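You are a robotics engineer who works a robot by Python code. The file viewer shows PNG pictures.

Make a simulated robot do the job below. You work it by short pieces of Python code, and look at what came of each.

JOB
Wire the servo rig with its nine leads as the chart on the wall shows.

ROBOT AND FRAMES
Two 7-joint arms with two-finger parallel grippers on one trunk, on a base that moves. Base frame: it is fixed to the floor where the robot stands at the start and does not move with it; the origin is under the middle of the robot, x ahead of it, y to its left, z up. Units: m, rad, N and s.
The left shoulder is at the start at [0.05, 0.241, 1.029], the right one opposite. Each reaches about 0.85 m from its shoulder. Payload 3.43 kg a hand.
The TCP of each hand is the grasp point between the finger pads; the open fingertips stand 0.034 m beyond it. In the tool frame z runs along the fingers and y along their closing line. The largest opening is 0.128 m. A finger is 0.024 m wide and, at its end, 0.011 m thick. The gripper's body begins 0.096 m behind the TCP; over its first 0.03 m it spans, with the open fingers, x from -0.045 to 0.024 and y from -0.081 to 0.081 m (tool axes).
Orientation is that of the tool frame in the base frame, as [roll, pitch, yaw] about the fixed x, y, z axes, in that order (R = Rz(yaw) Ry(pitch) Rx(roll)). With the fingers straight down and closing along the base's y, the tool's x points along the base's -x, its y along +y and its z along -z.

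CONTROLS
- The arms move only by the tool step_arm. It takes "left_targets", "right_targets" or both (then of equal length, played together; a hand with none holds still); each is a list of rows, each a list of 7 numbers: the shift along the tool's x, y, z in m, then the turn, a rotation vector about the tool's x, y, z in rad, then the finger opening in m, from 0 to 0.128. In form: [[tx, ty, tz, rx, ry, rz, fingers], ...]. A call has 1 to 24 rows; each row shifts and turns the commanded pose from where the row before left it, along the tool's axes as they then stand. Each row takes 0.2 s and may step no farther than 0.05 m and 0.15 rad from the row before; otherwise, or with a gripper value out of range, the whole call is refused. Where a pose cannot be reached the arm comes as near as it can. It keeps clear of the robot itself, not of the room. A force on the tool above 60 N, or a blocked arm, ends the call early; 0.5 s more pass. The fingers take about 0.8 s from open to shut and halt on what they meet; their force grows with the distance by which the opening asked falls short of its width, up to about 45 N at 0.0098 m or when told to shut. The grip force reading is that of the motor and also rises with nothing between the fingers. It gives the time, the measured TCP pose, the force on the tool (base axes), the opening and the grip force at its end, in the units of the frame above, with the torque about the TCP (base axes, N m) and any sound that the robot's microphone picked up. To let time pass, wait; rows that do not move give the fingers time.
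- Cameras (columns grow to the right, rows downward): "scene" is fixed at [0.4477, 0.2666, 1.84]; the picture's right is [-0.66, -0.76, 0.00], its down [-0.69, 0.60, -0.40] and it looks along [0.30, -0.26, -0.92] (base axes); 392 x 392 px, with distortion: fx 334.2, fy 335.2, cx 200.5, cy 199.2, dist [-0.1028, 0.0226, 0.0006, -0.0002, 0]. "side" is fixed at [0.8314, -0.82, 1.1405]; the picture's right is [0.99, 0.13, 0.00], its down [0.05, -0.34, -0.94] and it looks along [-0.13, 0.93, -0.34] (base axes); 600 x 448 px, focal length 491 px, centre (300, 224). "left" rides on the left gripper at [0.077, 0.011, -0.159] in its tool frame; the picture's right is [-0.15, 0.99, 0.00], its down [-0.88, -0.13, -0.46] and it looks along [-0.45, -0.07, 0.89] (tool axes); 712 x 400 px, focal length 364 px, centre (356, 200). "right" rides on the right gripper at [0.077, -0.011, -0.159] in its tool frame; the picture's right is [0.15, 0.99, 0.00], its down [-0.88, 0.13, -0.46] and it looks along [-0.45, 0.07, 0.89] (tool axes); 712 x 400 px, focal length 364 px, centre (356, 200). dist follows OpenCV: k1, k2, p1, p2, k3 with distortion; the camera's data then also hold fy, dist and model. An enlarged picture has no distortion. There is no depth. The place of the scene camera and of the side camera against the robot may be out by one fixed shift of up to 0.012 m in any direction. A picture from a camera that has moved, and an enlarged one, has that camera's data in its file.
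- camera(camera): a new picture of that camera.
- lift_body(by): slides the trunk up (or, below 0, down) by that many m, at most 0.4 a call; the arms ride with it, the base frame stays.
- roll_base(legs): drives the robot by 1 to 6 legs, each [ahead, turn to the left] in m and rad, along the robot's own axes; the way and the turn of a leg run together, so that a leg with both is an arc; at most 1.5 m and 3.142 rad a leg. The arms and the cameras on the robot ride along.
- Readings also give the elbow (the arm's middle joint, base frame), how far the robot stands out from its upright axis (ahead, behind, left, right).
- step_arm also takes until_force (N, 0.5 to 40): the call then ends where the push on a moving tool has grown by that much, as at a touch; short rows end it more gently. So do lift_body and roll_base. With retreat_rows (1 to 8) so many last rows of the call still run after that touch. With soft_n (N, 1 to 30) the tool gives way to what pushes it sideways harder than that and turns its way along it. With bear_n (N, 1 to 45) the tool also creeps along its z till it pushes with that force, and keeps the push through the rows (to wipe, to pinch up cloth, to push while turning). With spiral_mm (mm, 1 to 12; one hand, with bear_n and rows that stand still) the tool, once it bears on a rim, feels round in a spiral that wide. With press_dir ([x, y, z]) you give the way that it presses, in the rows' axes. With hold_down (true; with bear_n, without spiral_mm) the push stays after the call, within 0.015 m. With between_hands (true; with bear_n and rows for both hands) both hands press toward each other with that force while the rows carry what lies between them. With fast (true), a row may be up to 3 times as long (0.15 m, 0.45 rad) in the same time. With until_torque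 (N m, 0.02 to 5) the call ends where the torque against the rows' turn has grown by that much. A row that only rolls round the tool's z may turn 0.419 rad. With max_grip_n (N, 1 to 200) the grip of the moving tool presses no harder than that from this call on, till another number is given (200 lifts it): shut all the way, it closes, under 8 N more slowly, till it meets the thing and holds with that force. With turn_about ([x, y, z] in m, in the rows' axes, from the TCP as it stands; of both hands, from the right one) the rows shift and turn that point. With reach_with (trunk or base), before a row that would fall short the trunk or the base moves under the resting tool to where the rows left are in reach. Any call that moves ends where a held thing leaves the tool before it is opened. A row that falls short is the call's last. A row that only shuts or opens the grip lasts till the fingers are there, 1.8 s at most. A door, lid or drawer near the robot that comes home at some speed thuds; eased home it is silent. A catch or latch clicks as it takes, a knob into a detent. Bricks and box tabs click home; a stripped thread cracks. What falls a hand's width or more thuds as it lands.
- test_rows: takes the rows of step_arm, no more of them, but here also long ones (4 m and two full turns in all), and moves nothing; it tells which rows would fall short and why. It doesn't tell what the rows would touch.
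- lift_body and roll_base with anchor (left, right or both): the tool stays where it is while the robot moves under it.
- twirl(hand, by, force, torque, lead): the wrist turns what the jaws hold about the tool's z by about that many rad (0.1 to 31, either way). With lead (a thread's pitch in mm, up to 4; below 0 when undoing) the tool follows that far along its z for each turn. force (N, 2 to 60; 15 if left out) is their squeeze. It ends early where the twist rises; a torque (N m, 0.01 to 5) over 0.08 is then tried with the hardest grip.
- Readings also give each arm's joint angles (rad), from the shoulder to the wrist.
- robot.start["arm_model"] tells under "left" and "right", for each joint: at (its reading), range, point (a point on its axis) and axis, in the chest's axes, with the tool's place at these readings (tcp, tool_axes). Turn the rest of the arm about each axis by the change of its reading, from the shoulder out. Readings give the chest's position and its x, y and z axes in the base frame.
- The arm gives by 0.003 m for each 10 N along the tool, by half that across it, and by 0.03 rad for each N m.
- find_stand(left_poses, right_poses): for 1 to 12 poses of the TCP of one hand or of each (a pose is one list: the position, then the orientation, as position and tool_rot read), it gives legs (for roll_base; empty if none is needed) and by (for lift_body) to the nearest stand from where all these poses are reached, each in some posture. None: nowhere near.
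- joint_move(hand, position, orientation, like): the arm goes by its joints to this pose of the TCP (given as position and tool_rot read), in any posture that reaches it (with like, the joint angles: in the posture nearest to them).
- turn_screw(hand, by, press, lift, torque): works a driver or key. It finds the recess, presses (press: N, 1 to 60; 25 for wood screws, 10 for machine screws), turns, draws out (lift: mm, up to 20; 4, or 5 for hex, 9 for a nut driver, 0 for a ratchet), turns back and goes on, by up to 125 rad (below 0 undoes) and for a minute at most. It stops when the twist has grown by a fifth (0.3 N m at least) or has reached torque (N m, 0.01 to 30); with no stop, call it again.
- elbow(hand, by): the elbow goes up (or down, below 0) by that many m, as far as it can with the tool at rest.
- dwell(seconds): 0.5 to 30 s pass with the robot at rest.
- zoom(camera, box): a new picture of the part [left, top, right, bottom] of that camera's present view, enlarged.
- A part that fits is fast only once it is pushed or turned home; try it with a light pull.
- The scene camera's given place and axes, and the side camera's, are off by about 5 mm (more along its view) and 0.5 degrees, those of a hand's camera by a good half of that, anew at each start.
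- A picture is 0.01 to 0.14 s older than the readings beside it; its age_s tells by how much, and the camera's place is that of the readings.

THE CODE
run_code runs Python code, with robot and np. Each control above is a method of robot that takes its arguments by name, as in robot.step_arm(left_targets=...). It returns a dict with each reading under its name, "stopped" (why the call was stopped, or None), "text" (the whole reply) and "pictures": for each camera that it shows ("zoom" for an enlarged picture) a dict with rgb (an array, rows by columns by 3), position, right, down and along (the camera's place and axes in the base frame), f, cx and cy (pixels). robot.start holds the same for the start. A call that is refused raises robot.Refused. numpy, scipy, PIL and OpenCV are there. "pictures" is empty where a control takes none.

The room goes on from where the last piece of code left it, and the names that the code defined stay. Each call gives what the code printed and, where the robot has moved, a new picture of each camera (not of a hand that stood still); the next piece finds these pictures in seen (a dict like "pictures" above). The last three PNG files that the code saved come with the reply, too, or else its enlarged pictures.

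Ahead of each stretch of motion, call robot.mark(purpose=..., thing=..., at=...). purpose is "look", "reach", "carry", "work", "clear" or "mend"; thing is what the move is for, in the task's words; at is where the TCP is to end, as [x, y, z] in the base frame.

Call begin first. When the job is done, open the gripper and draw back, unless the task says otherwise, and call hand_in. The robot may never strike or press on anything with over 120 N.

Request:
begin()

```text
The code runs in /workdir/runs/start0.
t: 0.0
left_position: [0.413, 0.1565, 0.9895]
left_tool_rot: [3.141, 0.0, -3.139]
left_force: [0.5, -0.8, -0.6]
left_wrist_torque: [-0.01, -0.04, -0.03]
left_grip_width: 0.1281
left_grasp_force: 0.1
left_joint angles: [1.906, 0.641, -1.36, 1.754, -1.213, 1.913, -1.936]
left_elbow: [0.2934, 0.4129, 1.119]
right_position: [0.5171, -0.236, 0.9565]
right_tool_rot: [-3.141, -0.001, 3.141]
right_force: [0.3, -0.4, 0.0]
right_wrist_torque: [-0.03, -0.02, 0.03]
right_grip_width: 0.128
right_grasp_force: 0.1
right_joint angles: [1.679, 0.635, -1.204, 1.388, -1.56, 2.011, -2.372]
right_elbow: [0.3047, -0.4122, 1.0634]
trunk travel left (down, up): [-0.2, 0.201]
robot x, y, heading: [0.0042, -0.0022, -0.001]
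stands out: [0.565, 0.28, 0.476, 0.482]
chest position: [0.0003, 0.0008, 1.028]
chest axes: [[1.0, 0.0, 0.0], [0.0, 1.0, 0.0], [0.0, 0.0, 1.0]]
at 0 s; pictures: scene, right, left, side
```

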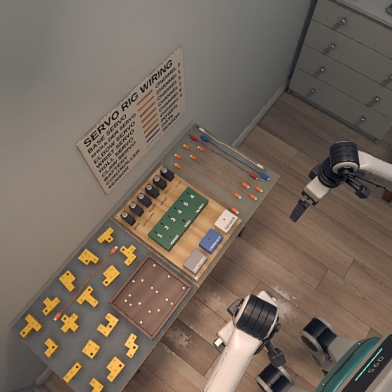

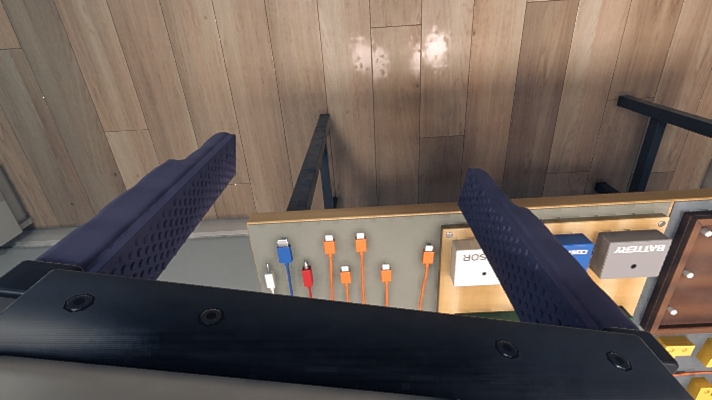

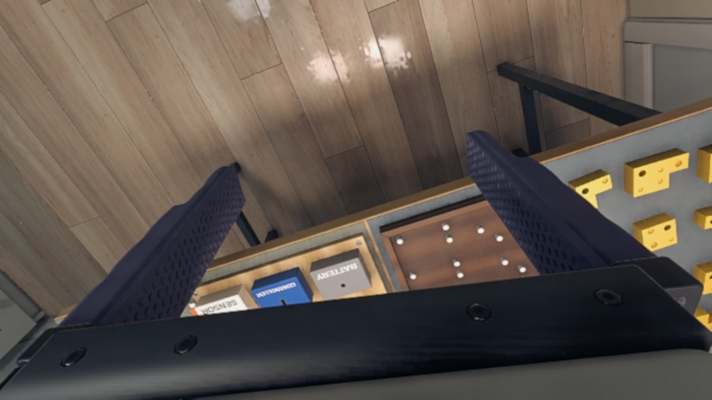

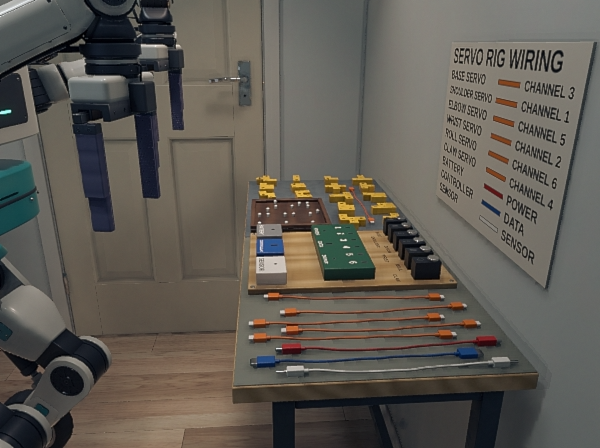

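```python
import os, json
from PIL import Image
print(robot.start.keys())
for k,v in robot.start['pictures'].items():
    print(k, {a:(b if a!='rgb' else b.shape) for a,b in v.items()})
print(robot.start['arm_model'])
def save(p,name):
    Image.fromarray(p['rgb'] if isinstance(p,dict) else p).save(name)
z=robot.zoom(camera='side',box=[420,20,600,300]); save(z['pictures']['zoom'],'a.png'); print(z['text'])
z=robot.zoom(camera='scene',box=[100,150,250,300]); save(z['pictures']['zoom'],'b.png');print({a:(b if a!='rgb' else b.shape) for a,b in z['pictures']['zoom'].items()})
z=robot.zoom(camera='side',box=[230,200,470,310]); save(z['pictures']['zoom'],'c.png');print({a:(b if a!='rgb' else b.shape) for a,b in z['pictures']['zoom'].items()})
```

```text
dict_keys(['stopped', 'text', 't', 'left_position', 'left_tool_rot', 'left_force', 'left_wrist_torque', 'left_grip_width', 'left_grasp_force', 'left_joint angles', 'left_elbow', 'right_position', 'right_tool_rot', 'right_force', 'right_wrist_torque', 'right_grip_width', 'right_grasp_force', 'right_joint angles', 'right_elbow', 'trunk travel left (down, up)', 'robot x, y, heading', 'stands out', 'chest position', 'chest axes', 'pictures', 'arm_model'])
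scene {'position': array([0.4477, 0.2666, 1.84  ]), 'right': array([-0.6551, -0.7556,  0.    ]), 'down': array([-0.6933,  0.6011, -0.3974]), 'along': array([ 0.3003, -0.2603, -0.9176]), 'f': 334.2, 'cx': 200.5, 'cy': 199.2, 'fy': 335.2, 'dist': array([-0.1028,  0.0226,  0.0006, -0.0002,  0.    ]), 'model': 'radial', 'age_s': 0.103, 'rgb': (392, 392, 3)}
right {'position': array([ 0.44  , -0.2472,  1.1149]), 'right': array([-1.451e-01,  9.894e-01, -8.000e-04]), 'down': array([0.8803, 0.1294, 0.4565]), 'along': array([ 0.4518,  0.0656, -0.8897]), 'f': 363.9, 'cx': 356.0, 'cy': 200.0, 'age_s': 0.021, 'rgb': (400, 712, 3)}
left {'position': array([0.3352, 0.1676, 1.1457]), 'right': array([ 1.450e-01,  9.895e-01, -3.000e-04]), 'down': array([ 0.8809, -0.1289,  0.4553]), 'along': array([ 0.4504, -0.0664, -0.8903]), 'f': 363.9, 'cx': 356.0, 'cy': 200.0, 'age_s': 0.046, 'rgb': (400, 712, 3)}
side {'position': array([ 0.8314, -0.82  ,  1.1405]), 'right': array([0.9909, 0.1344, 0.    ]), 'down': array([ 0.0457, -0.337 , -0.9404]), 'along': array([-0.1264,  0.9319, -0.3401]), 'f': 490.7, 'cx': 300.0, 'cy': 224.0, 'age_s': 0.062, 'rgb': (448, 600, 3)}
{'left': {'at': [1.90538, 0.64054, -1.35944, 1.75371, -1.21335, 1.91288, -1.93522], 'range': [[-1.15192, 2.96706], [-0.40143, 2.56563], [-2.56563, 2.56563], [0.03491, 2.51327], [-2.86234, 2.86234], [-2.00713, 2.00713], [-3.00197, 3.00197]], 'point': [[0.05, 0.1768, 0.0], [0.05, 0.2412, 0.0], [0.1204, 0.2967, 0.0245], [0.2944, 0.4107, 0.0894], [0.3434, 0.3352, 0.1283], [0.4122, 0.1557, 0.1967], [0.4122, 0.1557, 0.1417]], 'axis': [[0.0, -1.0, 0.0], [-0.3284, 0.0, 0.9445], [-0.7573, -0.5976, -0.2633], [0.4396, -0.1683, -0.8823], [-0.3371, 0.8796, -0.3357], [0.9337, 0.358, 0.0004], [-0.0005, 0.0001, 1.0]], 'slides': [False, False, False, False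, False, False, False], 'tcp': [0.4123, 0.1557, -0.0393], 'tool_axes': [[-1.0, -0.0016, -0.0005], [-0.0016, 1.0, -0.0001], [0.0005, -0.0001, -1.0]]}, 'right': {'at': [1.67988, 0.636, -1.20463, 1.38736, -1.55945, 2.00992, -2.37155], 'range': [[-1.15192, 2.96706], [-0.40143, 2.56563], [-2.56563, 2.56563], [0.03491, 2.51327], [-2.86234, 2.86234], [-2.00713, 2.00713], [-3.00197, 3.00197]], 'point': [[0.05, -0.1767, 0.0], [0.05, -0.2411, 0.0], [0.1244, -0.2964, 0.0081], [0.3082, -0.4102, 0.0355], [0.3844, -0.3642, 0.0765], [0.5169, -0.2356, 0.1632], [0.5169, -0.2356, 0.1082]], 'axis': [[0.0, -1.0, 0.0], [0.1088, 0.0, -0.9941], [0.7997, -0.5939, 0.0876], [-0.313, -0.288, 0.905], [0.6496, 0.6302, 0.4252], [-0.6963, 0.7177, 0.0001], [0.0, 0.0001, -1.0]], 'slides': [False, False, False, False, False, False, False], 'tcp': [0.5169, -0.2356, -0.0728], 'tool_axes': [[-1.0, -0.0002, 0.0], [-0.0002, 1.0, 0.0001], [0.0, 0.0001, -1.0]]}}
1.60 times; it has an f, cx and cy of its own
{'position': array([0.4477, 0.2666, 1.84  ]), 'right': array([-0.6551, -0.7556,  0.    ]), 'down': array([-0.6933,  0.6011, -0.3974]), 'along': array([ 0.3003, -0.2603, -0.9176]), 'f': 859.7, 'cx': 263.2, 'cy': 128.3, 'age_s': 0.103, 'rgb': (392, 392, 3)}
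{'position': array([ 0.8314, -0.82  ,  1.1405]), 'right': array([0.9909, 0.1344, 0.    ]), 'down': array([ 0.0457, -0.337 , -0.9404]), 'along': array([-0.1264,  0.9319, -0.3401]), 'f': 1226.6, 'cx': 175.0, 'cy': 146.5, 'age_s': 0.062, 'rgb': (448, 600, 3)}
at 0 s; pictures: a.png, b.png, c.png
```

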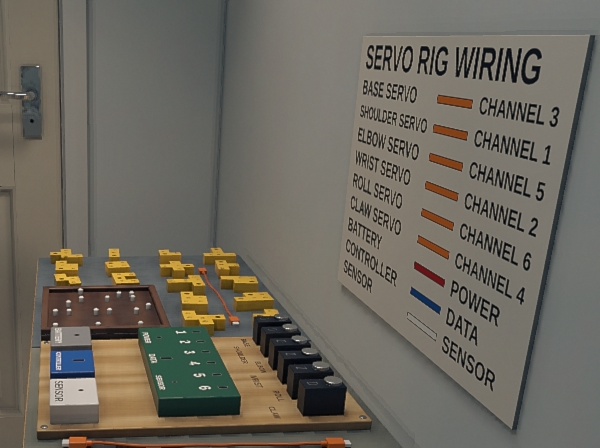

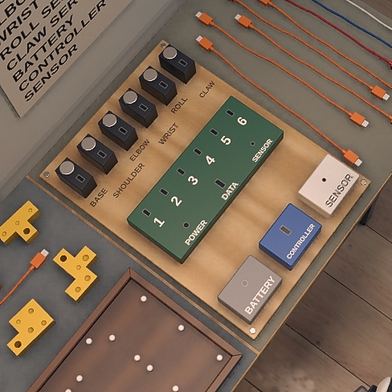

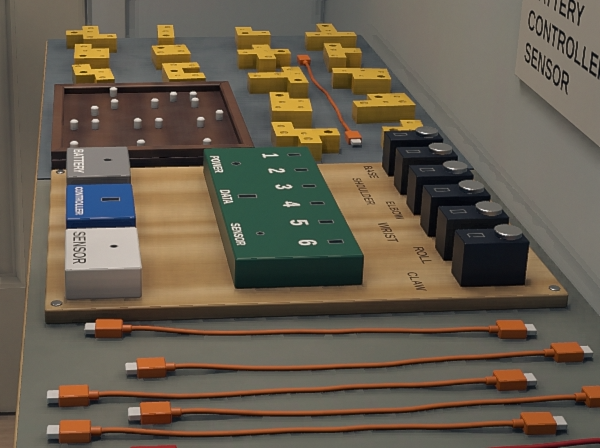

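```python
def zoom(cam,box,name=None,scale=1):
    z=robot.zoom(camera=cam,box=box)['pictures']['zoom']
    if name:
        im=Image.fromarray(z['rgb'])
        if scale!=1: im=im.resize((int(im.width*scale),int(im.height*scale)),Image.LANCZOS)
        im.save(name)
    return z
S1=zoom('scene',[115,165,185,235],'a.png',2)
S2=zoom('scene',[150,180,220,250],'b.png',2)
S3=zoom('scene',[178,205,248,275],'c.png',2)
```

```text
at 0 s; pictures: a.png, b.png, c.png
```

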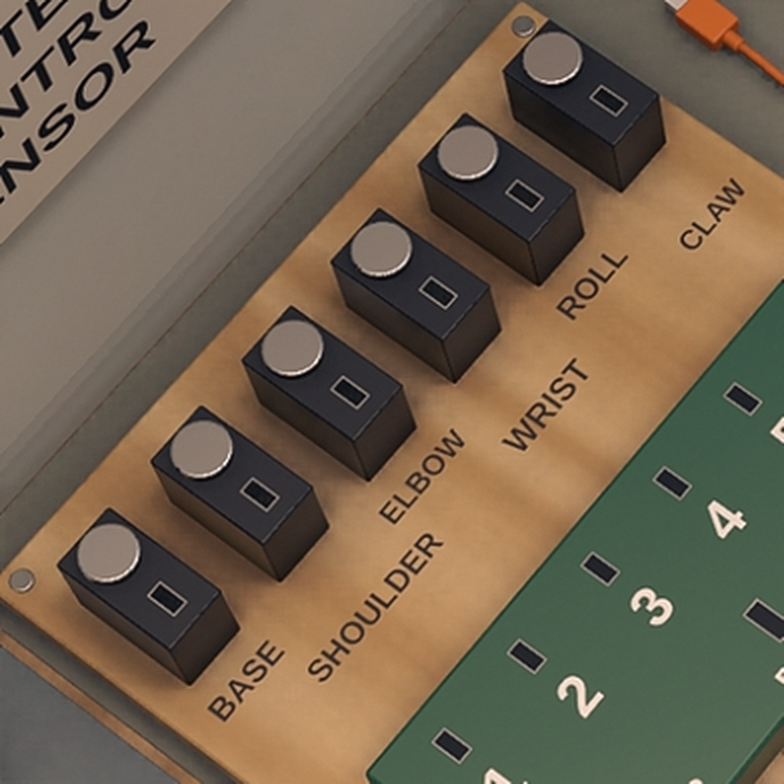

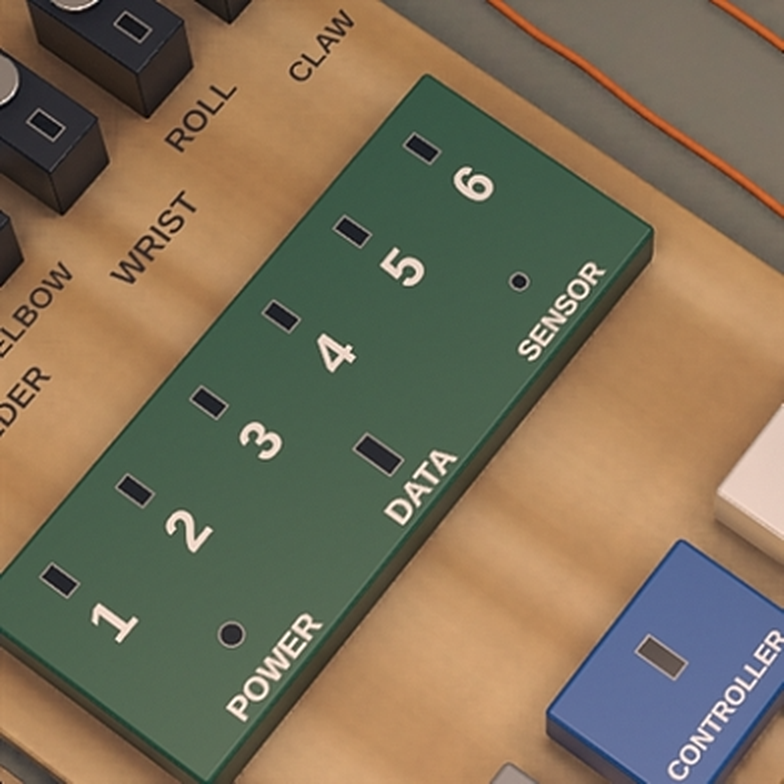

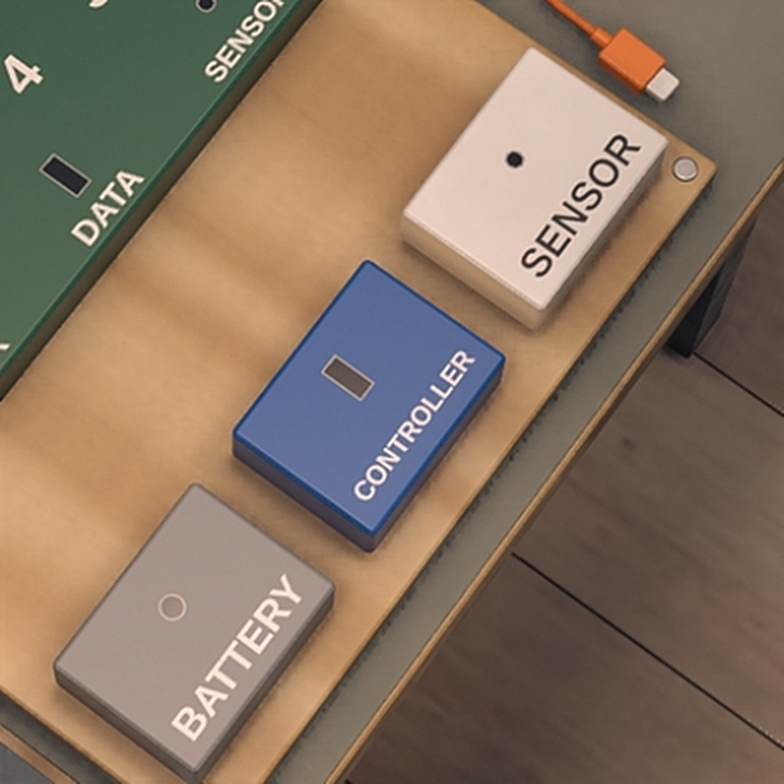

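```python
S4=zoom('scene',[165,120,235,190],'a.png',2)
S5=zoom('scene',[210,145,280,215],'b.png',2)
S6=zoom('scene',[45,235,135,325],'c.png',2)
```

```text
at 0 s; pictures: a.png, b.png, c.png
```

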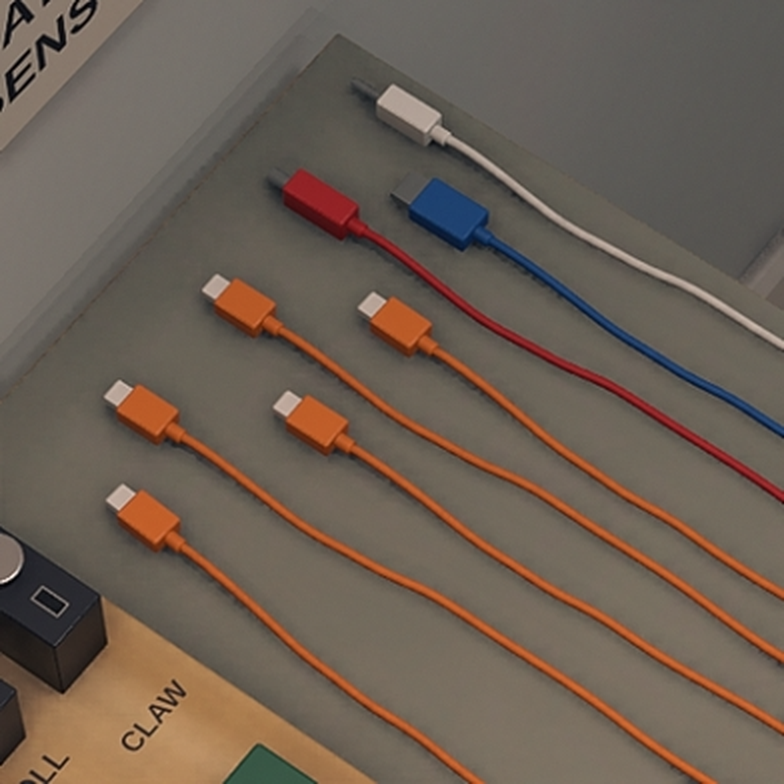

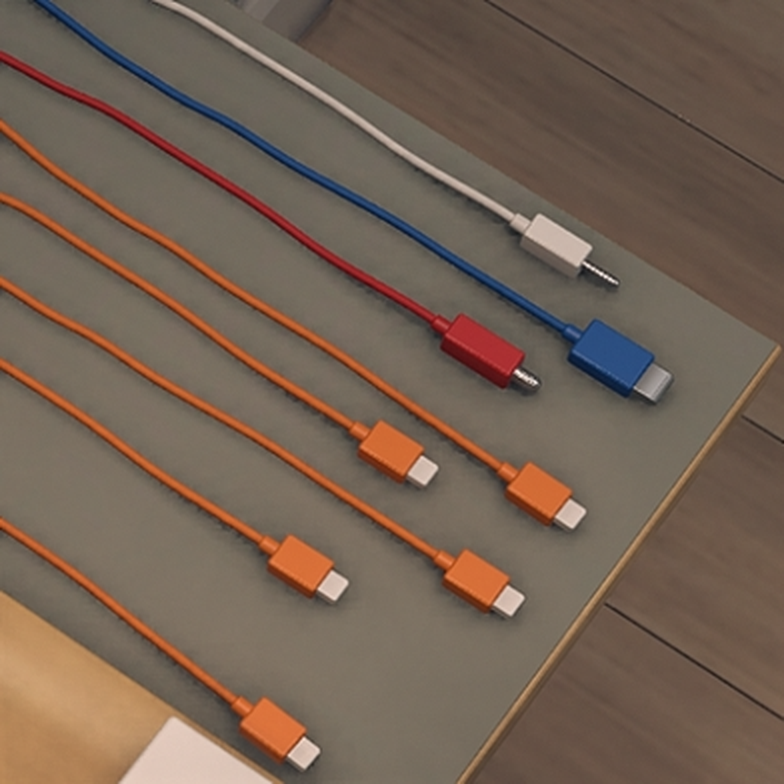

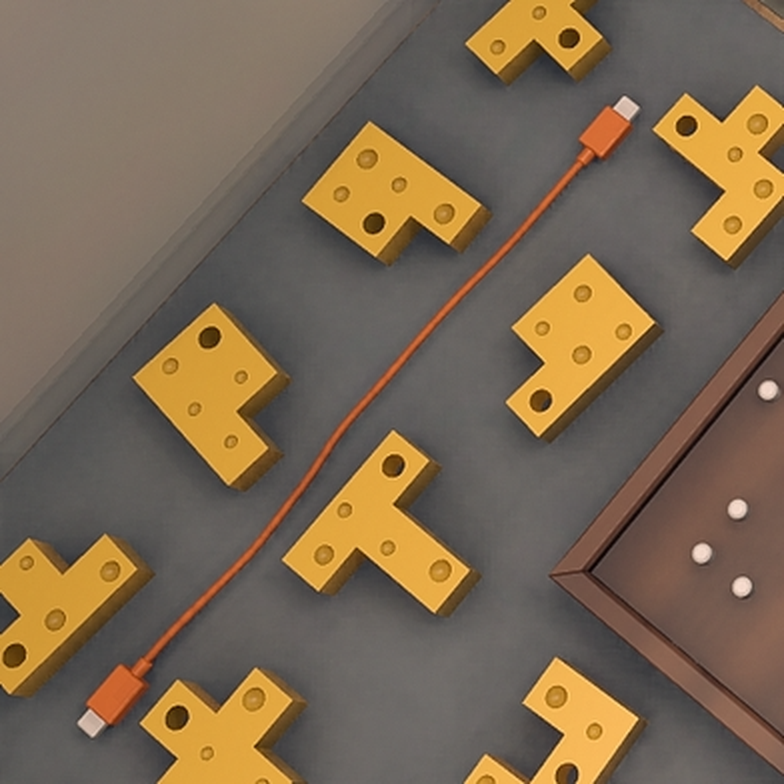

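```python
D1=zoom('side',[235,285,365,385],'a.png',1.6)
D2=zoom('side',[400,280,530,380],'b.png',1.6)
R1=zoom('right',[250,215,450,325],'c.png',1.6)
```

```text
at 0 s; pictures: a.png, b.png, c.png
```

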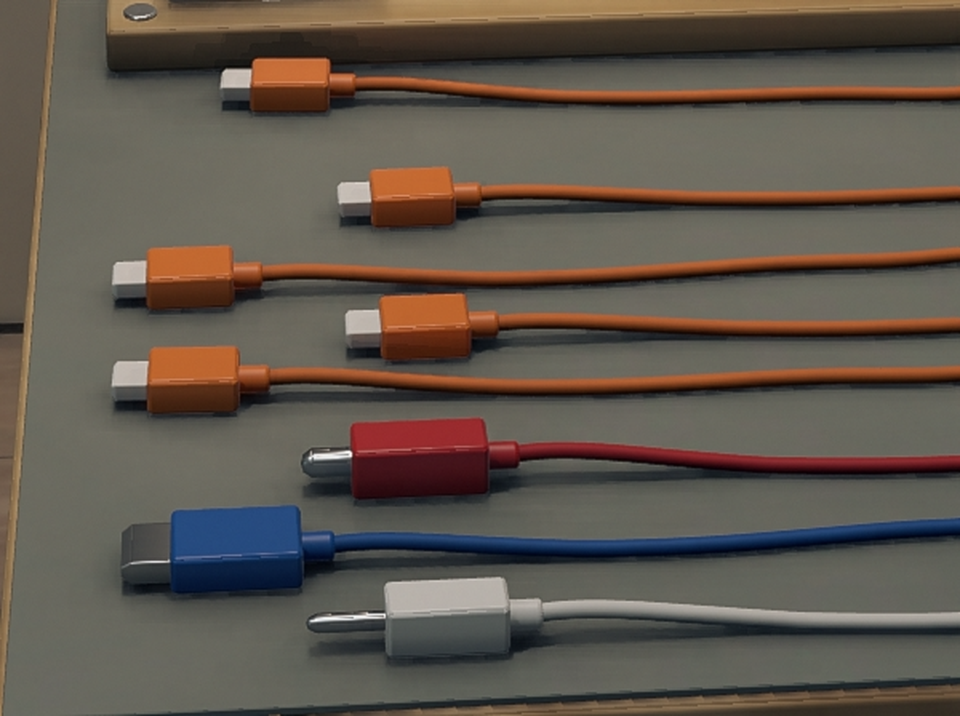

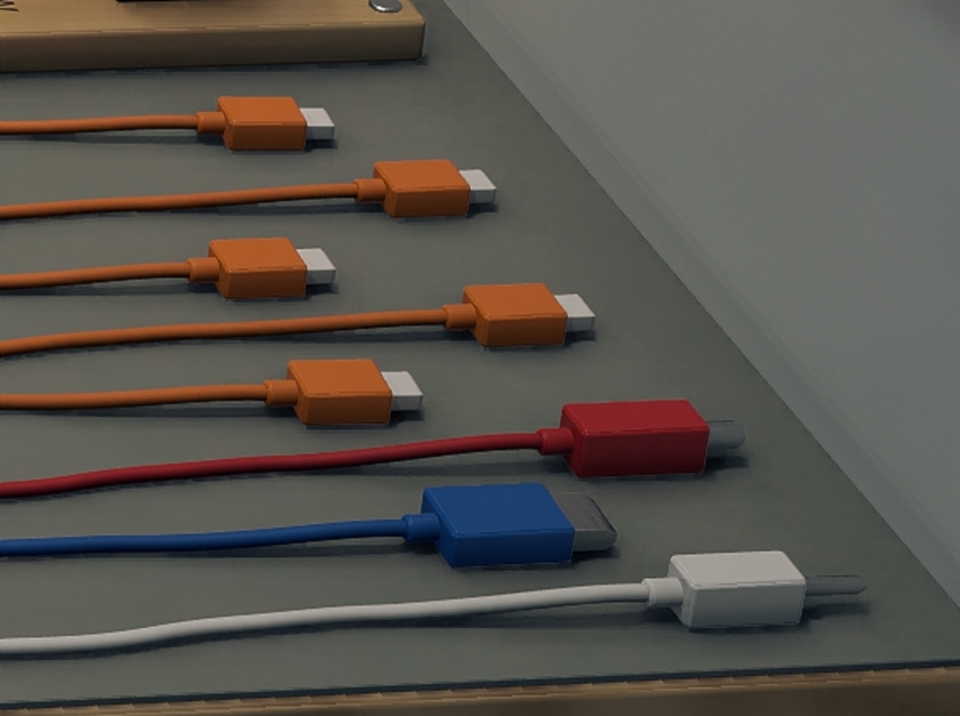

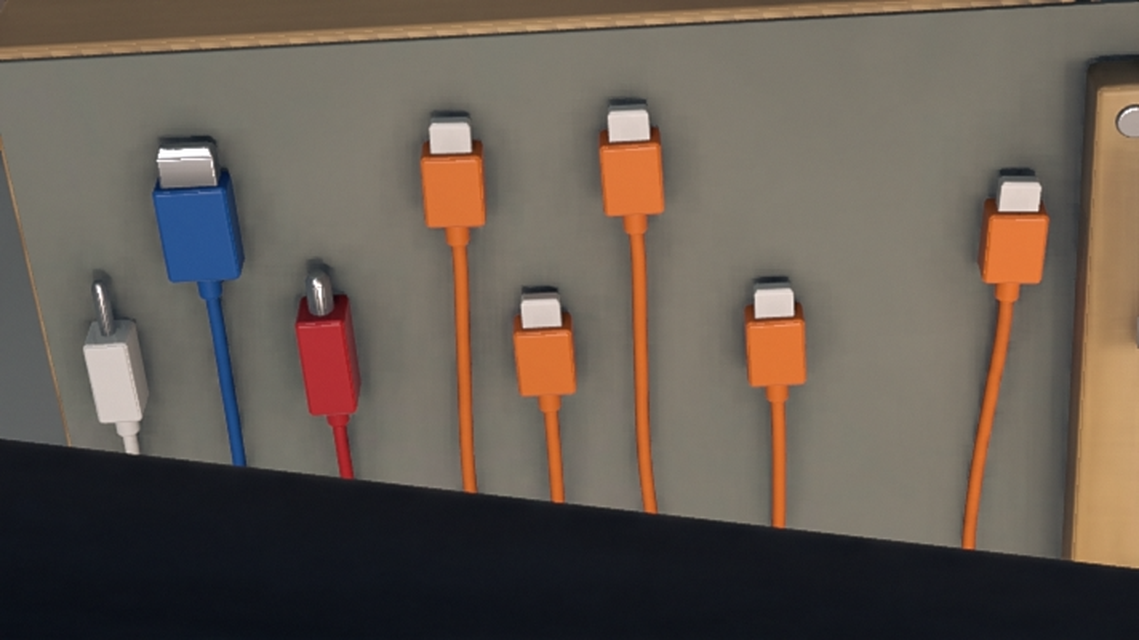

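```python
import cv2
from scipy.spatial.transform import Rotation as Rot
def ray(p,u,v,s=1):
    u=u/s; v=v/s
    x=(u-p['cx'])/p['f']; y=(v-p['cy'])/p.get('fy',p['f'])
    if 'dist' in p:
        K=np.array([[p['f'],0,p['cx']],[0,p['fy'],p['cy']],[0,0,1]])
        x,y=cv2.undistortPoints(np.array([[[u,v]]],float),K,np.array(p['dist']))[0,0]
    d=x*np.array(p['right'])+y*np.array(p['down'])+np.array(p['along'])
    return np.array(p['position']),d/np.linalg.norm(d)
def tri(*rs):
    A=np.zeros((3,3));b=np.zeros(3)
    for o,d in rs:
        M=np.eye(3)-np.outer(d,d);A+=M;b+=M@o
    X=np.linalg.solve(A,b)
    return X,[round(float(np.linalg.norm(np.cross(X-o,d))),4) for o,d in rs]
def onz(p,u,v,z,s=1):
    o,d=ray(p,u,v,s); return o+d*(z-o[2])/d[2]
def proj(p,X,s=1):
    r=np.array(X)-p['position']; z=r@p['along']
    return np.array([p['cx']+p['f']*(r@p['right'])/z,p['cy']+p.get('fy',p['f'])*(r@p['down'])/z])*s
np.set_printoptions(precision=4,suppress=True,linewidth=150)
# near plugs top centre
pts={'o1':((274,727),(291,73),(1016,248)),'o2':((301,563),(412,183),(777,352)),'o3':((476,576),(190,262),(633,178)),'o4':((392,448),(424,310),(546,362)),'o5':((539,490),(194,364),(454,191)),'red':((483,345),(419,436),(326,368)),'blue':((612,353),(236,534),(194,234)),'white':((557,240),(446,594),(112,383))}
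for k,(a,b,c) in pts.items():
    print(k,tri(ray(S5,*a,2),ray(D1,*b,1.6),ray(R1,*c,1.6)),tri(ray(S5,*a,2),ray(D1,*b,1.6)),tri(ray(D1,*b,1.6),ray(R1,*c,1.6)))
ptsf={'o1':((149,514),(262,109)),'o2':((148,408),(421,174)),'o3':((317,419),(257,253)),'o4':((245,301),(514,300)),'o5':((400,319),(338,377)),'red':((321,198),(633,417)),'blue':((449,208),(497,507)),'white':((408,109),(736,569))}
for k,(a,b) in ptsf.items():
    print(k,tri(ray(S4,*a,2),ray(D2,*b,1.6)))
D3=zoom('side',[305,215,455,290],'a.png',1.8)
D4=zoom('side',[240,215,340,290],'b.png',1.6)
D5=zoom('side',[325,170,405,230],'c.png',1.6)
```

```text
o1 (array([ 0.6928, -0.1123,  0.7499]), [0.0062, 0.0051, 0.0083]) (array([ 0.6921, -0.1057,  0.7523]), [0.0018, 0.0018]) (array([ 0.6903, -0.1207,  0.7566]), [0.004, 0.004])
o2 (array([ 0.7281, -0.1582,  0.7503]), [0.0067, 0.0049, 0.0085]) (array([ 0.7276, -0.1512,  0.7521]), [0.0019, 0.0019]) (array([ 0.7251, -0.1659,  0.7566]), [0.004, 0.004])
o3 (array([ 0.6871, -0.1973,  0.751 ]), [0.0069, 0.0046, 0.0084]) (array([ 0.687 , -0.1905,  0.7525]), [0.0023, 0.0023]) (array([ 0.6845, -0.2039,  0.7568]), [0.0041, 0.0041])
o4 (array([ 0.7381, -0.2088,  0.751 ]), [0.0069, 0.0044, 0.0085]) (array([ 0.738 , -0.2018,  0.7522]), [0.002, 0.002]) (array([ 0.7351, -0.2155,  0.7567]), [0.004, 0.004])
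o5 (array([ 0.6956, -0.2344,  0.7511]), [0.007, 0.0041, 0.0084]) (array([ 0.6957, -0.2275,  0.7521]), [0.0022, 0.0022]) (array([ 0.6932, -0.2405,  0.7566]), [0.004, 0.004])
red (array([ 0.7444, -0.2568,  0.754 ]), [0.0074, 0.0041, 0.0086]) (array([ 0.7445, -0.2497,  0.7545]), [0.0023, 0.0023]) (array([ 0.7414, -0.263 ,  0.7594]), [0.0039, 0.0039])
blue (array([ 0.7148, -0.2881,  0.7514]), [0.0074, 0.0038, 0.0086]) (array([ 0.7153, -0.2813,  0.7517]), [0.0024, 0.0024]) (array([ 0.7122, -0.2937,  0.7565]), [0.0041, 0.0041])
white (array([ 0.7561, -0.3034,  0.7536]), [0.0075, 0.0037, 0.0087]) (array([ 0.7566, -0.2965,  0.7537]), [0.0024, 0.0024]) (array([ 0.753 , -0.3091,  0.7587]), [0.004, 0.004])
o1 (array([ 0.9576, -0.0678,  0.7517]), [0.0021, 0.0021])
o2 (array([ 0.9895, -0.0935,  0.7513]), [0.0022, 0.0022])
o3 (array([ 0.9489, -0.1339,  0.7513]), [0.0022, 0.0022])
o4 (array([ 1.0004, -0.1455,  0.7509]), [0.0023, 0.0023])
o5 (array([ 0.9598, -0.1809,  0.7511]), [0.0026, 0.0026])
red (array([ 1.0143, -0.1913,  0.753 ]), [0.0021, 0.0021])
blue (array([ 0.9831, -0.2231,  0.7508]), [0.0022, 0.0022])
white (array([ 1.0229, -0.2388,  0.7517]), [0.0022, 0.0022])
at 0 s; pictures: a.png, b.png, c.png
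```

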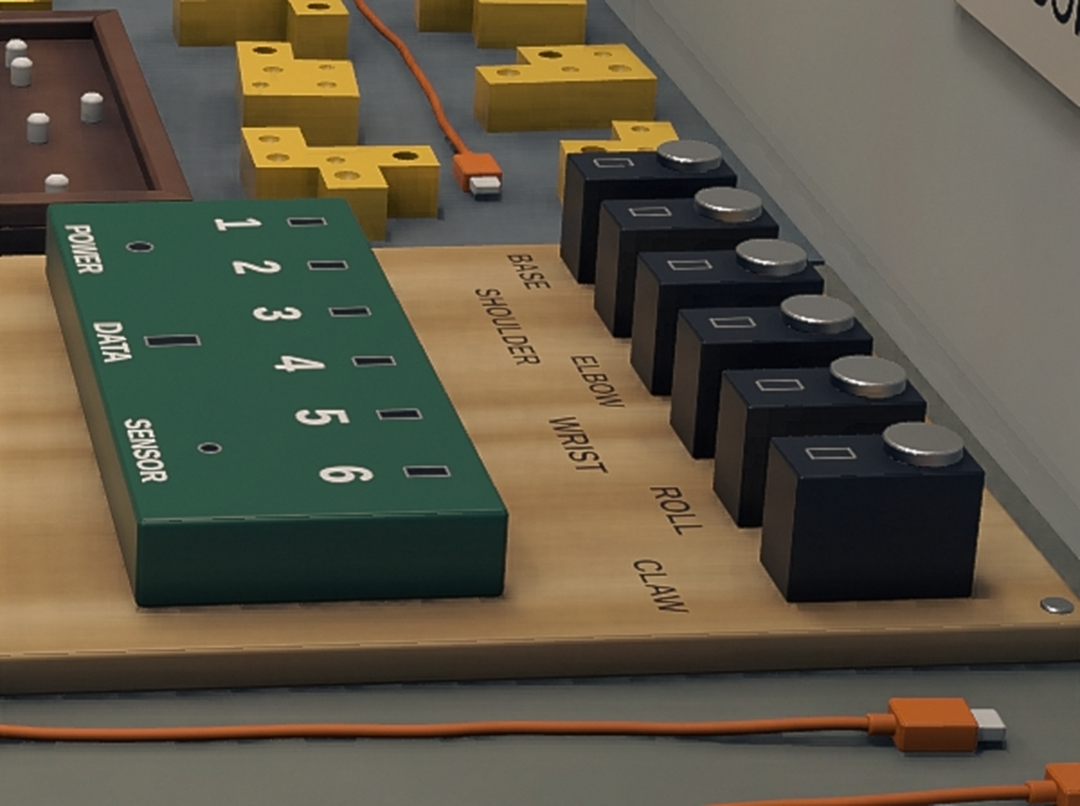

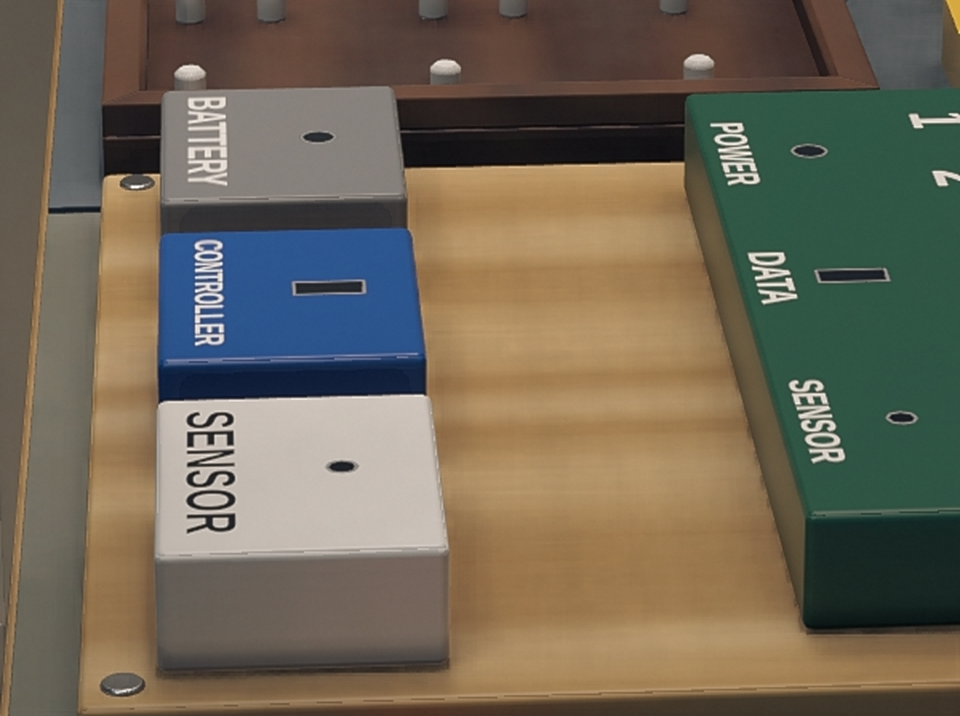

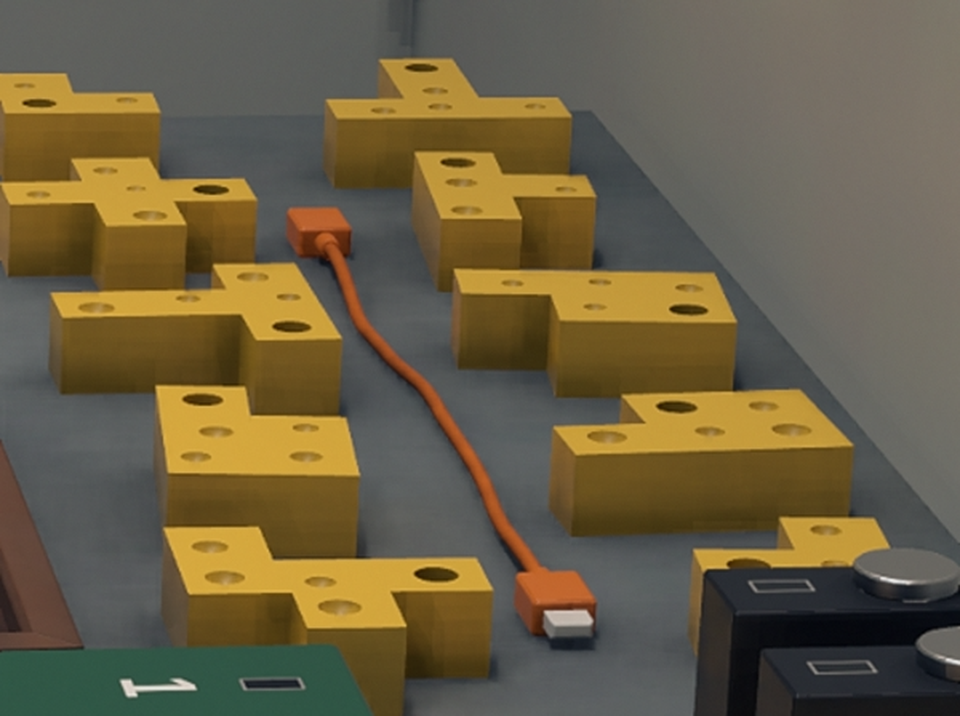

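```python
obs={
'base':[(S1,167,599,2),(D3,613,163,1.8)],
'shoulder':[(S1,259,495,2),(D3,650,212,1.8)],
'elbow':[(S1,349.5,392.5,2),(D3,689.5,265,1.8)],
'wrist':[(S1,438,292,2),(D3,733,322.5,1.8)],
'roll':[(S1,524,195,2),(D3,779.5,385,1.8)],
'claw':[(S1,608.5,101,2),(D3,831,453.5,1.8)],
'c1':[(S2,59.5,580,2),(D3,306.5,222,1.8)],
'c2':[(S2,135,490.5,2),(D3,327,265,1.8)],
'c3':[(S2,209,402.5,2),(D3,350,311.5,1.8)],
'c4':[(S2,281,316.5,2),(D3,373.5,360.5,1.8)],
'c5':[(S2,352,231.5,2),(D3,399,414,1.8)],
'c6':[(S2,421.5,148.5,2),(D3,426,471,1.8)],
'power':[(S2,231.5,634.5,2),(D4,809,150.5,1.6)],
'data':[(S2,379,455,2),(D4,852,275,1.6)],
'gsens':[(S2,519,281.5,2),(D4,902,417.5,1.6)],
'batt':[(S3,172.5,607,2),(D4,318,136.5,1.6)],
'ctrl':[(S3,348.5,378,2),(D4,329,287.5,1.6)],
'sens':[(S3,515,159.5,2),(D4,342,466.5,1.6)],
'o6near':[(S6,606,130,2),(D5,553,582,1.6)],
'o6far':[(S6,115,692,2),(D5,317,217,1.6)],
'screw_nr':[(S3,685,168,2),(D4,122,684,1.6)],
'screw_fr':[(S1,524,26,2),(D3,1057,605,1.8)],
'g_nr':[(S2,654,231,2),(D4,806,513,1.6)],
'g_fr':[(S2,428,74,2),(D3,507,512,1.8)],
'sens_nr':[(S3,667,143,2),(D4,156,556,1.6)],
'sens_fr':[(S3,529,47,2),(D4,447,548,1.6)],
'horn6':[(S1,552,58,2),(D3,923,439,1.8)],
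'sv6_nr':[(S1,663,100,2),(D3,801,478,1.8)],
}
P0={}
for k,v in obs.items():
    X,e=tri(*[ray(*o) for o in v]); P0[k]=X; print(k,X,e)
d=P0['c1']-P0['c6']; print(np.degrees(np.arctan2(d[1],d[0])),np.linalg.norm(d)/5)
d=P0['base']-P0['claw']; print(np.degrees(np.arctan2(d[1],d[0])),np.linalg.norm(d)/5)
d=P0['data']-P0['ctrl']; print(np.degrees(np.arctan2(d[1],d[0])),np.linalg.norm(d))
# plug sizes
def L(p,a,b,z,s): return np.linalg.norm(onz(p,*a,z,s)-onz(p,*b,z,s))
print('orange len',L(D1,(149,382),(238,380),0.752,1.6),'blade',L(D1,(112,385),(149,385),0.749,1.6),'boot',L(D1,(240,378),(270,378),0.748,1.6))
print('w',L(S5,(444,574),(466,549),0.752,2),L(S5,(466,549),(509,580),0.752,2))
print('blue',L(S5,(569,354),(597,320),0.752,2),L(S5,(597,320),(655,355),0.752,2))
print('red',L(S5,(441,338),(459,314),0.754,2),L(S5,(459,314),(525,353),0.754,2))
print('white',L(S5,(522,234),(538,214),0.754,2),L(S5,(538,214),(591,247),0.754,2))
px=lambda X,p,s: (X-p['position'])@p['along']/p['f']/s
k=px(np.array([0.69,-0.227,0.75]),D1,1.6); print(k, 'orange h',(412-383)*k/np.cos(np.radians(32)))
```

```text
base [0.8911 0.1946 0.7915] [0.0015, 0.0015]
shoulder [0.9001 0.1536 0.7912] [0.0015, 0.0015]
elbow [0.9091 0.1122 0.7911] [0.0016, 0.0016]
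wrist [0.9182 0.0707 0.791 ] [0.0017, 0.0017]
roll [0.9271 0.0295 0.7908] [0.0017, 0.0017]
claw [ 0.9361 -0.0117  0.7904] [0.0016, 0.0016]
c1 [0.8017 0.157  0.7819] [0.0015, 0.0015]
c2 [0.8091 0.1227 0.7818] [0.0016, 0.0016]
c3 [0.8166 0.0883 0.7816] [0.0015, 0.0015]
c4 [0.824  0.0541 0.7815] [0.0016, 0.0016]
c5 [0.8316 0.0196 0.7813] [0.0017, 0.0017]
c6 [ 0.839  -0.0147  0.7812] [0.0018, 0.0018]
power [0.7552 0.129  0.7823] [0.0015, 0.0015]
data [0.77   0.0602 0.7818] [0.0015, 0.0015]
gsens [ 0.7851 -0.0085  0.7815] [0.0017, 0.0017]
batt [0.6485 0.1211 0.7829] [0.0014, 0.0014]
ctrl [0.6666 0.0376 0.7824] [0.0015, 0.0015]
sens [ 0.6847 -0.0459  0.7819] [0.0017, 0.0017]
o6near [0.8521 0.299  0.7543] [0.0013, 0.0013]
o6far [0.7955 0.5605 0.7549] [0.0012, 0.0012]
screw_nr [ 0.6534 -0.0909  0.7581] [0.002, 0.002]
screw_fr [ 0.9923 -0.0171  0.7561] [0.0018, 0.0018]
g_nr [ 0.7708 -0.0513  0.7806] [0.0017, 0.0017]
g_fr [ 0.8583 -0.0332  0.7797] [0.0014, 0.0014]
sens_nr [ 0.6586 -0.0848  0.7806] [0.0018, 0.0018]
sens_fr [ 0.7091 -0.0743  0.7805] [0.0018, 0.0018]
horn6 [ 0.9583 -0.0069  0.7936] [0.0018, 0.0018]
sv6_nr [ 0.9268 -0.0255  0.7891] [0.0005, 0.0005]
102.23139761305627 0.035147680857942266
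102.29726228343497 0.04223383882630573
12.309812341034457 0.10583731393872799
orange len 0.01755016500294574 blade 0.007355124473900364 boot 0.005998898834199752
w 0.011641445126726536 0.01708078970905078
blue 0.016235091251833294 0.02232798435700044
red 0.011032491964785451 0.02538951190520648
white 0.009626580792742378 0.020986361628186914
0.00019997347425048905 orange h 0.006838327660362427
at 0 s; pictures: none, as the robot has not moved
```

```python
import time
W1=zoom('side',[40,60,220,240],'a.png',1.8)
W2=zoom('scene',[60,30,210,200],'b.png',2)
sc=robot.start['pictures']['scene']; sd=robot.start['pictures']['side']
a=Image.fromarray(sc['rgb']).resize((784,784),Image.LANCZOS); a.save('c.png')
```

```text
at 0 s; pictures: a.png, b.png, c.png
```

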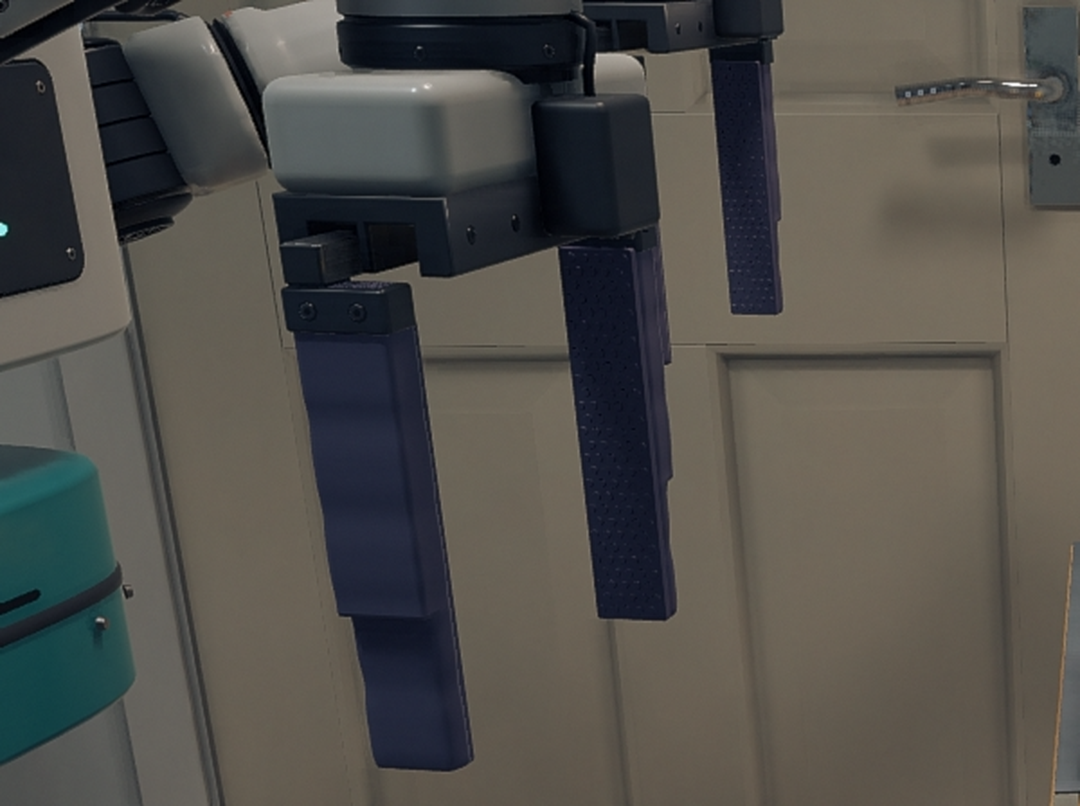

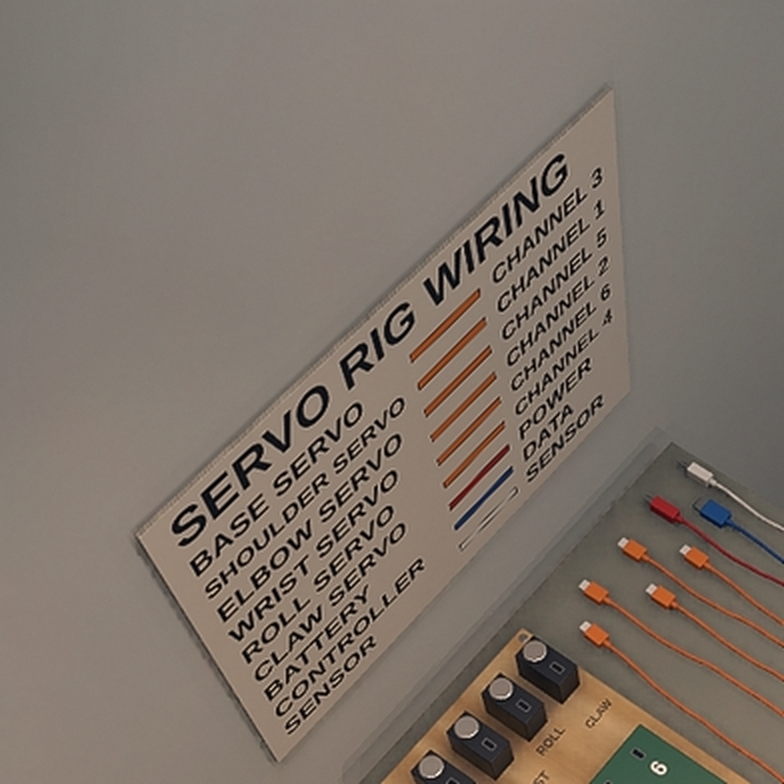

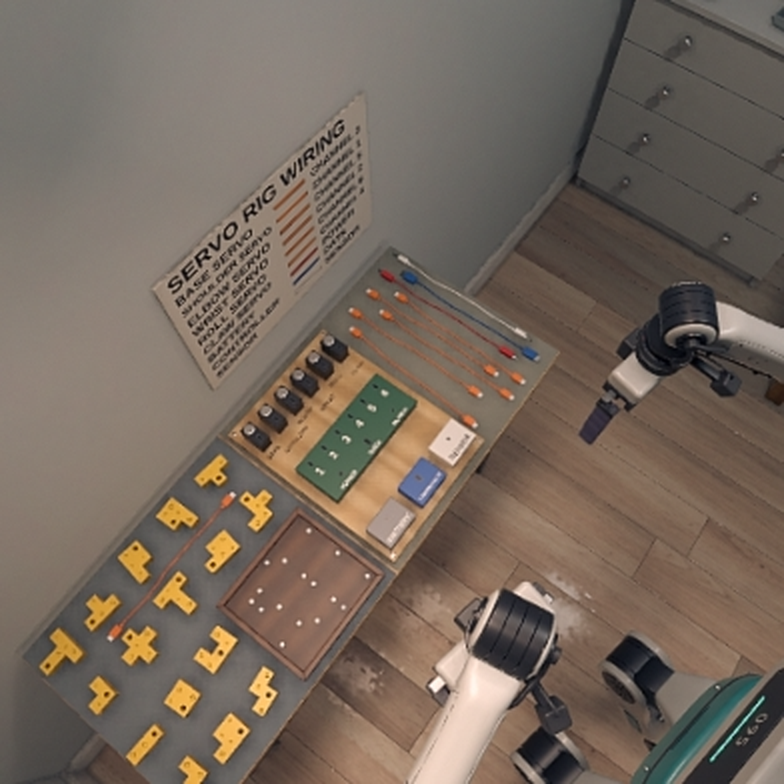

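```python
ang=np.radians(12.27)
U=np.array([np.cos(ang),np.sin(ang),0]);V=np.array([-np.sin(ang),np.cos(ang),0]);K=np.array([0,0,1.])
RG=np.stack([U,V,K],1)
def rig(X): return RG.T@np.array(X)
def wor(q): return RG@np.array(q)
for n,a,b in [('TL',(137,535),(450,41)),('TR',(611,88),(595,41)),('BR',(631,393),(546,289)),('BL',(276,761),(436,194))]:
    X,e=tri(ray(W2,*a,2),ray(sd,*b)); print(n,rig(X),e)
for n,a,b in [('tab back right',(S4,338,34,2),(sd,538,373,1)),('tab front right',(S5,779,346,2),(sd,232,386,1))]:
    X,e=tri(ray(*a),ray(*b)); print(n,rig(X),e)
for k,v in P0.items(): print(k,rig(v))
# robot front bits
print('knee',tri(ray(sc,632,675,2),ray(sd,62,380)))
print('teal front',onz(sd,38,195,0.85), [ (z,onz(sc,680,720,z,2)) for z in (0.8,0.85,0.9)])
print(proj(sd,[0.2,0,0.85]),proj(sd,[0.15,0,1.0]),proj(sd,[0.3,-0.1,0.5]),proj(sd,[0.3,-0.1,0.4]))
# fingertip check
Rr=Rot.from_euler('xyz',robot.start['right_tool_rot']).as_matrix(); pr=np.array(robot.start['right_position'])
for sy in(-1,1):
  for sx in(-1,1):
    print(sy,sx,proj(W1,pr+Rr@np.array([0.012*sx,0.064*sy,0.034]),1.8))
print('left cam',rig(onz(robot.start['pictures']['left'],503,66,0.02)),rig(onz(robot.start['pictures']['right'],622,98,0.02)),rig(onz(robot.start['pictures']['right'],324,116,0.02)))
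```

```text
TL [ 1.0031 -0.0068  1.1514] [0.0016, 0.0016]
TR [ 1.007  -0.4302  1.1464] [0.0003, 0.0003]
BR [ 1.0055 -0.4294  0.8417] [0.0003, 0.0003]
BL [ 1.0058 -0.0058  0.8478] [0.0018, 0.0018]
tab back right [ 0.9928 -0.4678  0.7404] [0.0023, 0.0023]
tab front right [ 0.5967 -0.467   0.7435] [0.0029, 0.0029]
base [0.9121 0.0008 0.7915]
shoulder [ 0.9122 -0.0412  0.7912]
elbow [ 0.9122 -0.0836  0.7911]
wrist [ 0.9123 -0.1261  0.791 ]
roll [ 0.9122 -0.1682  0.7908]
claw [ 0.9122 -0.2104  0.7904]
c1 [ 0.8168 -0.0169  0.7819]
c2 [ 0.8167 -0.052   0.7818]
c3 [ 0.8168 -0.0873  0.7816]
c4 [ 0.8167 -0.1223  0.7815]
c5 [ 0.8167 -0.1575  0.7813]
c6 [ 0.8167 -0.1927  0.7812]
power [ 0.7653 -0.0344  0.7823]
data [ 0.7652 -0.1048  0.7818]
gsens [ 0.7653 -0.1752  0.7815]
batt [ 0.6595 -0.0194  0.7829]
ctrl [ 0.6593 -0.1049  0.7824]
sens [ 0.6593 -0.1904  0.7819]
o6near [0.8962 0.1111 0.7543]
o6far [0.8965 0.3786 0.7549]
screw_nr [ 0.6191 -0.2277  0.7581]
screw_fr [ 0.966  -0.2276  0.7561]
g_nr [ 0.7423 -0.2139  0.7806]
g_fr [ 0.8316 -0.2149  0.7797]
sens_nr [ 0.6256 -0.2229  0.7806]
sens_fr [ 0.6771 -0.2233  0.7805]
horn6 [ 0.935  -0.2104  0.7936]
sv6_nr [ 0.9002 -0.2219  0.7891]
knee (array([ 0.1964, -0.0561,  0.4954]), [0.0329, 0.0329])
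teal front [0.1594 0.0785 0.85  ] [(0.8, array([ 0.1392, -0.0024,  0.8   ])), (0.85, array([0.154 , 0.0105, 0.85  ])), (0.9, array([0.1689, 0.0234, 0.9   ]))]
[ 31.7155 207.3398] [ -8.7074 128.1879] [ 79.3855 396.1615] [ 86.9646 436.8594]
-1 -1 [455.5699 793.4359]
-1 1 [372.729  789.0199]
1 -1 [649.5186 651.5017]
1 1 [579.5987 648.4178]
left cam [0.6412 0.4467 0.02  ] [0.6534 0.433  0.02  ] [ 0.6465 -0.4513  0.02  ]
at 0 s; pictures: none, as the robot has not moved
```

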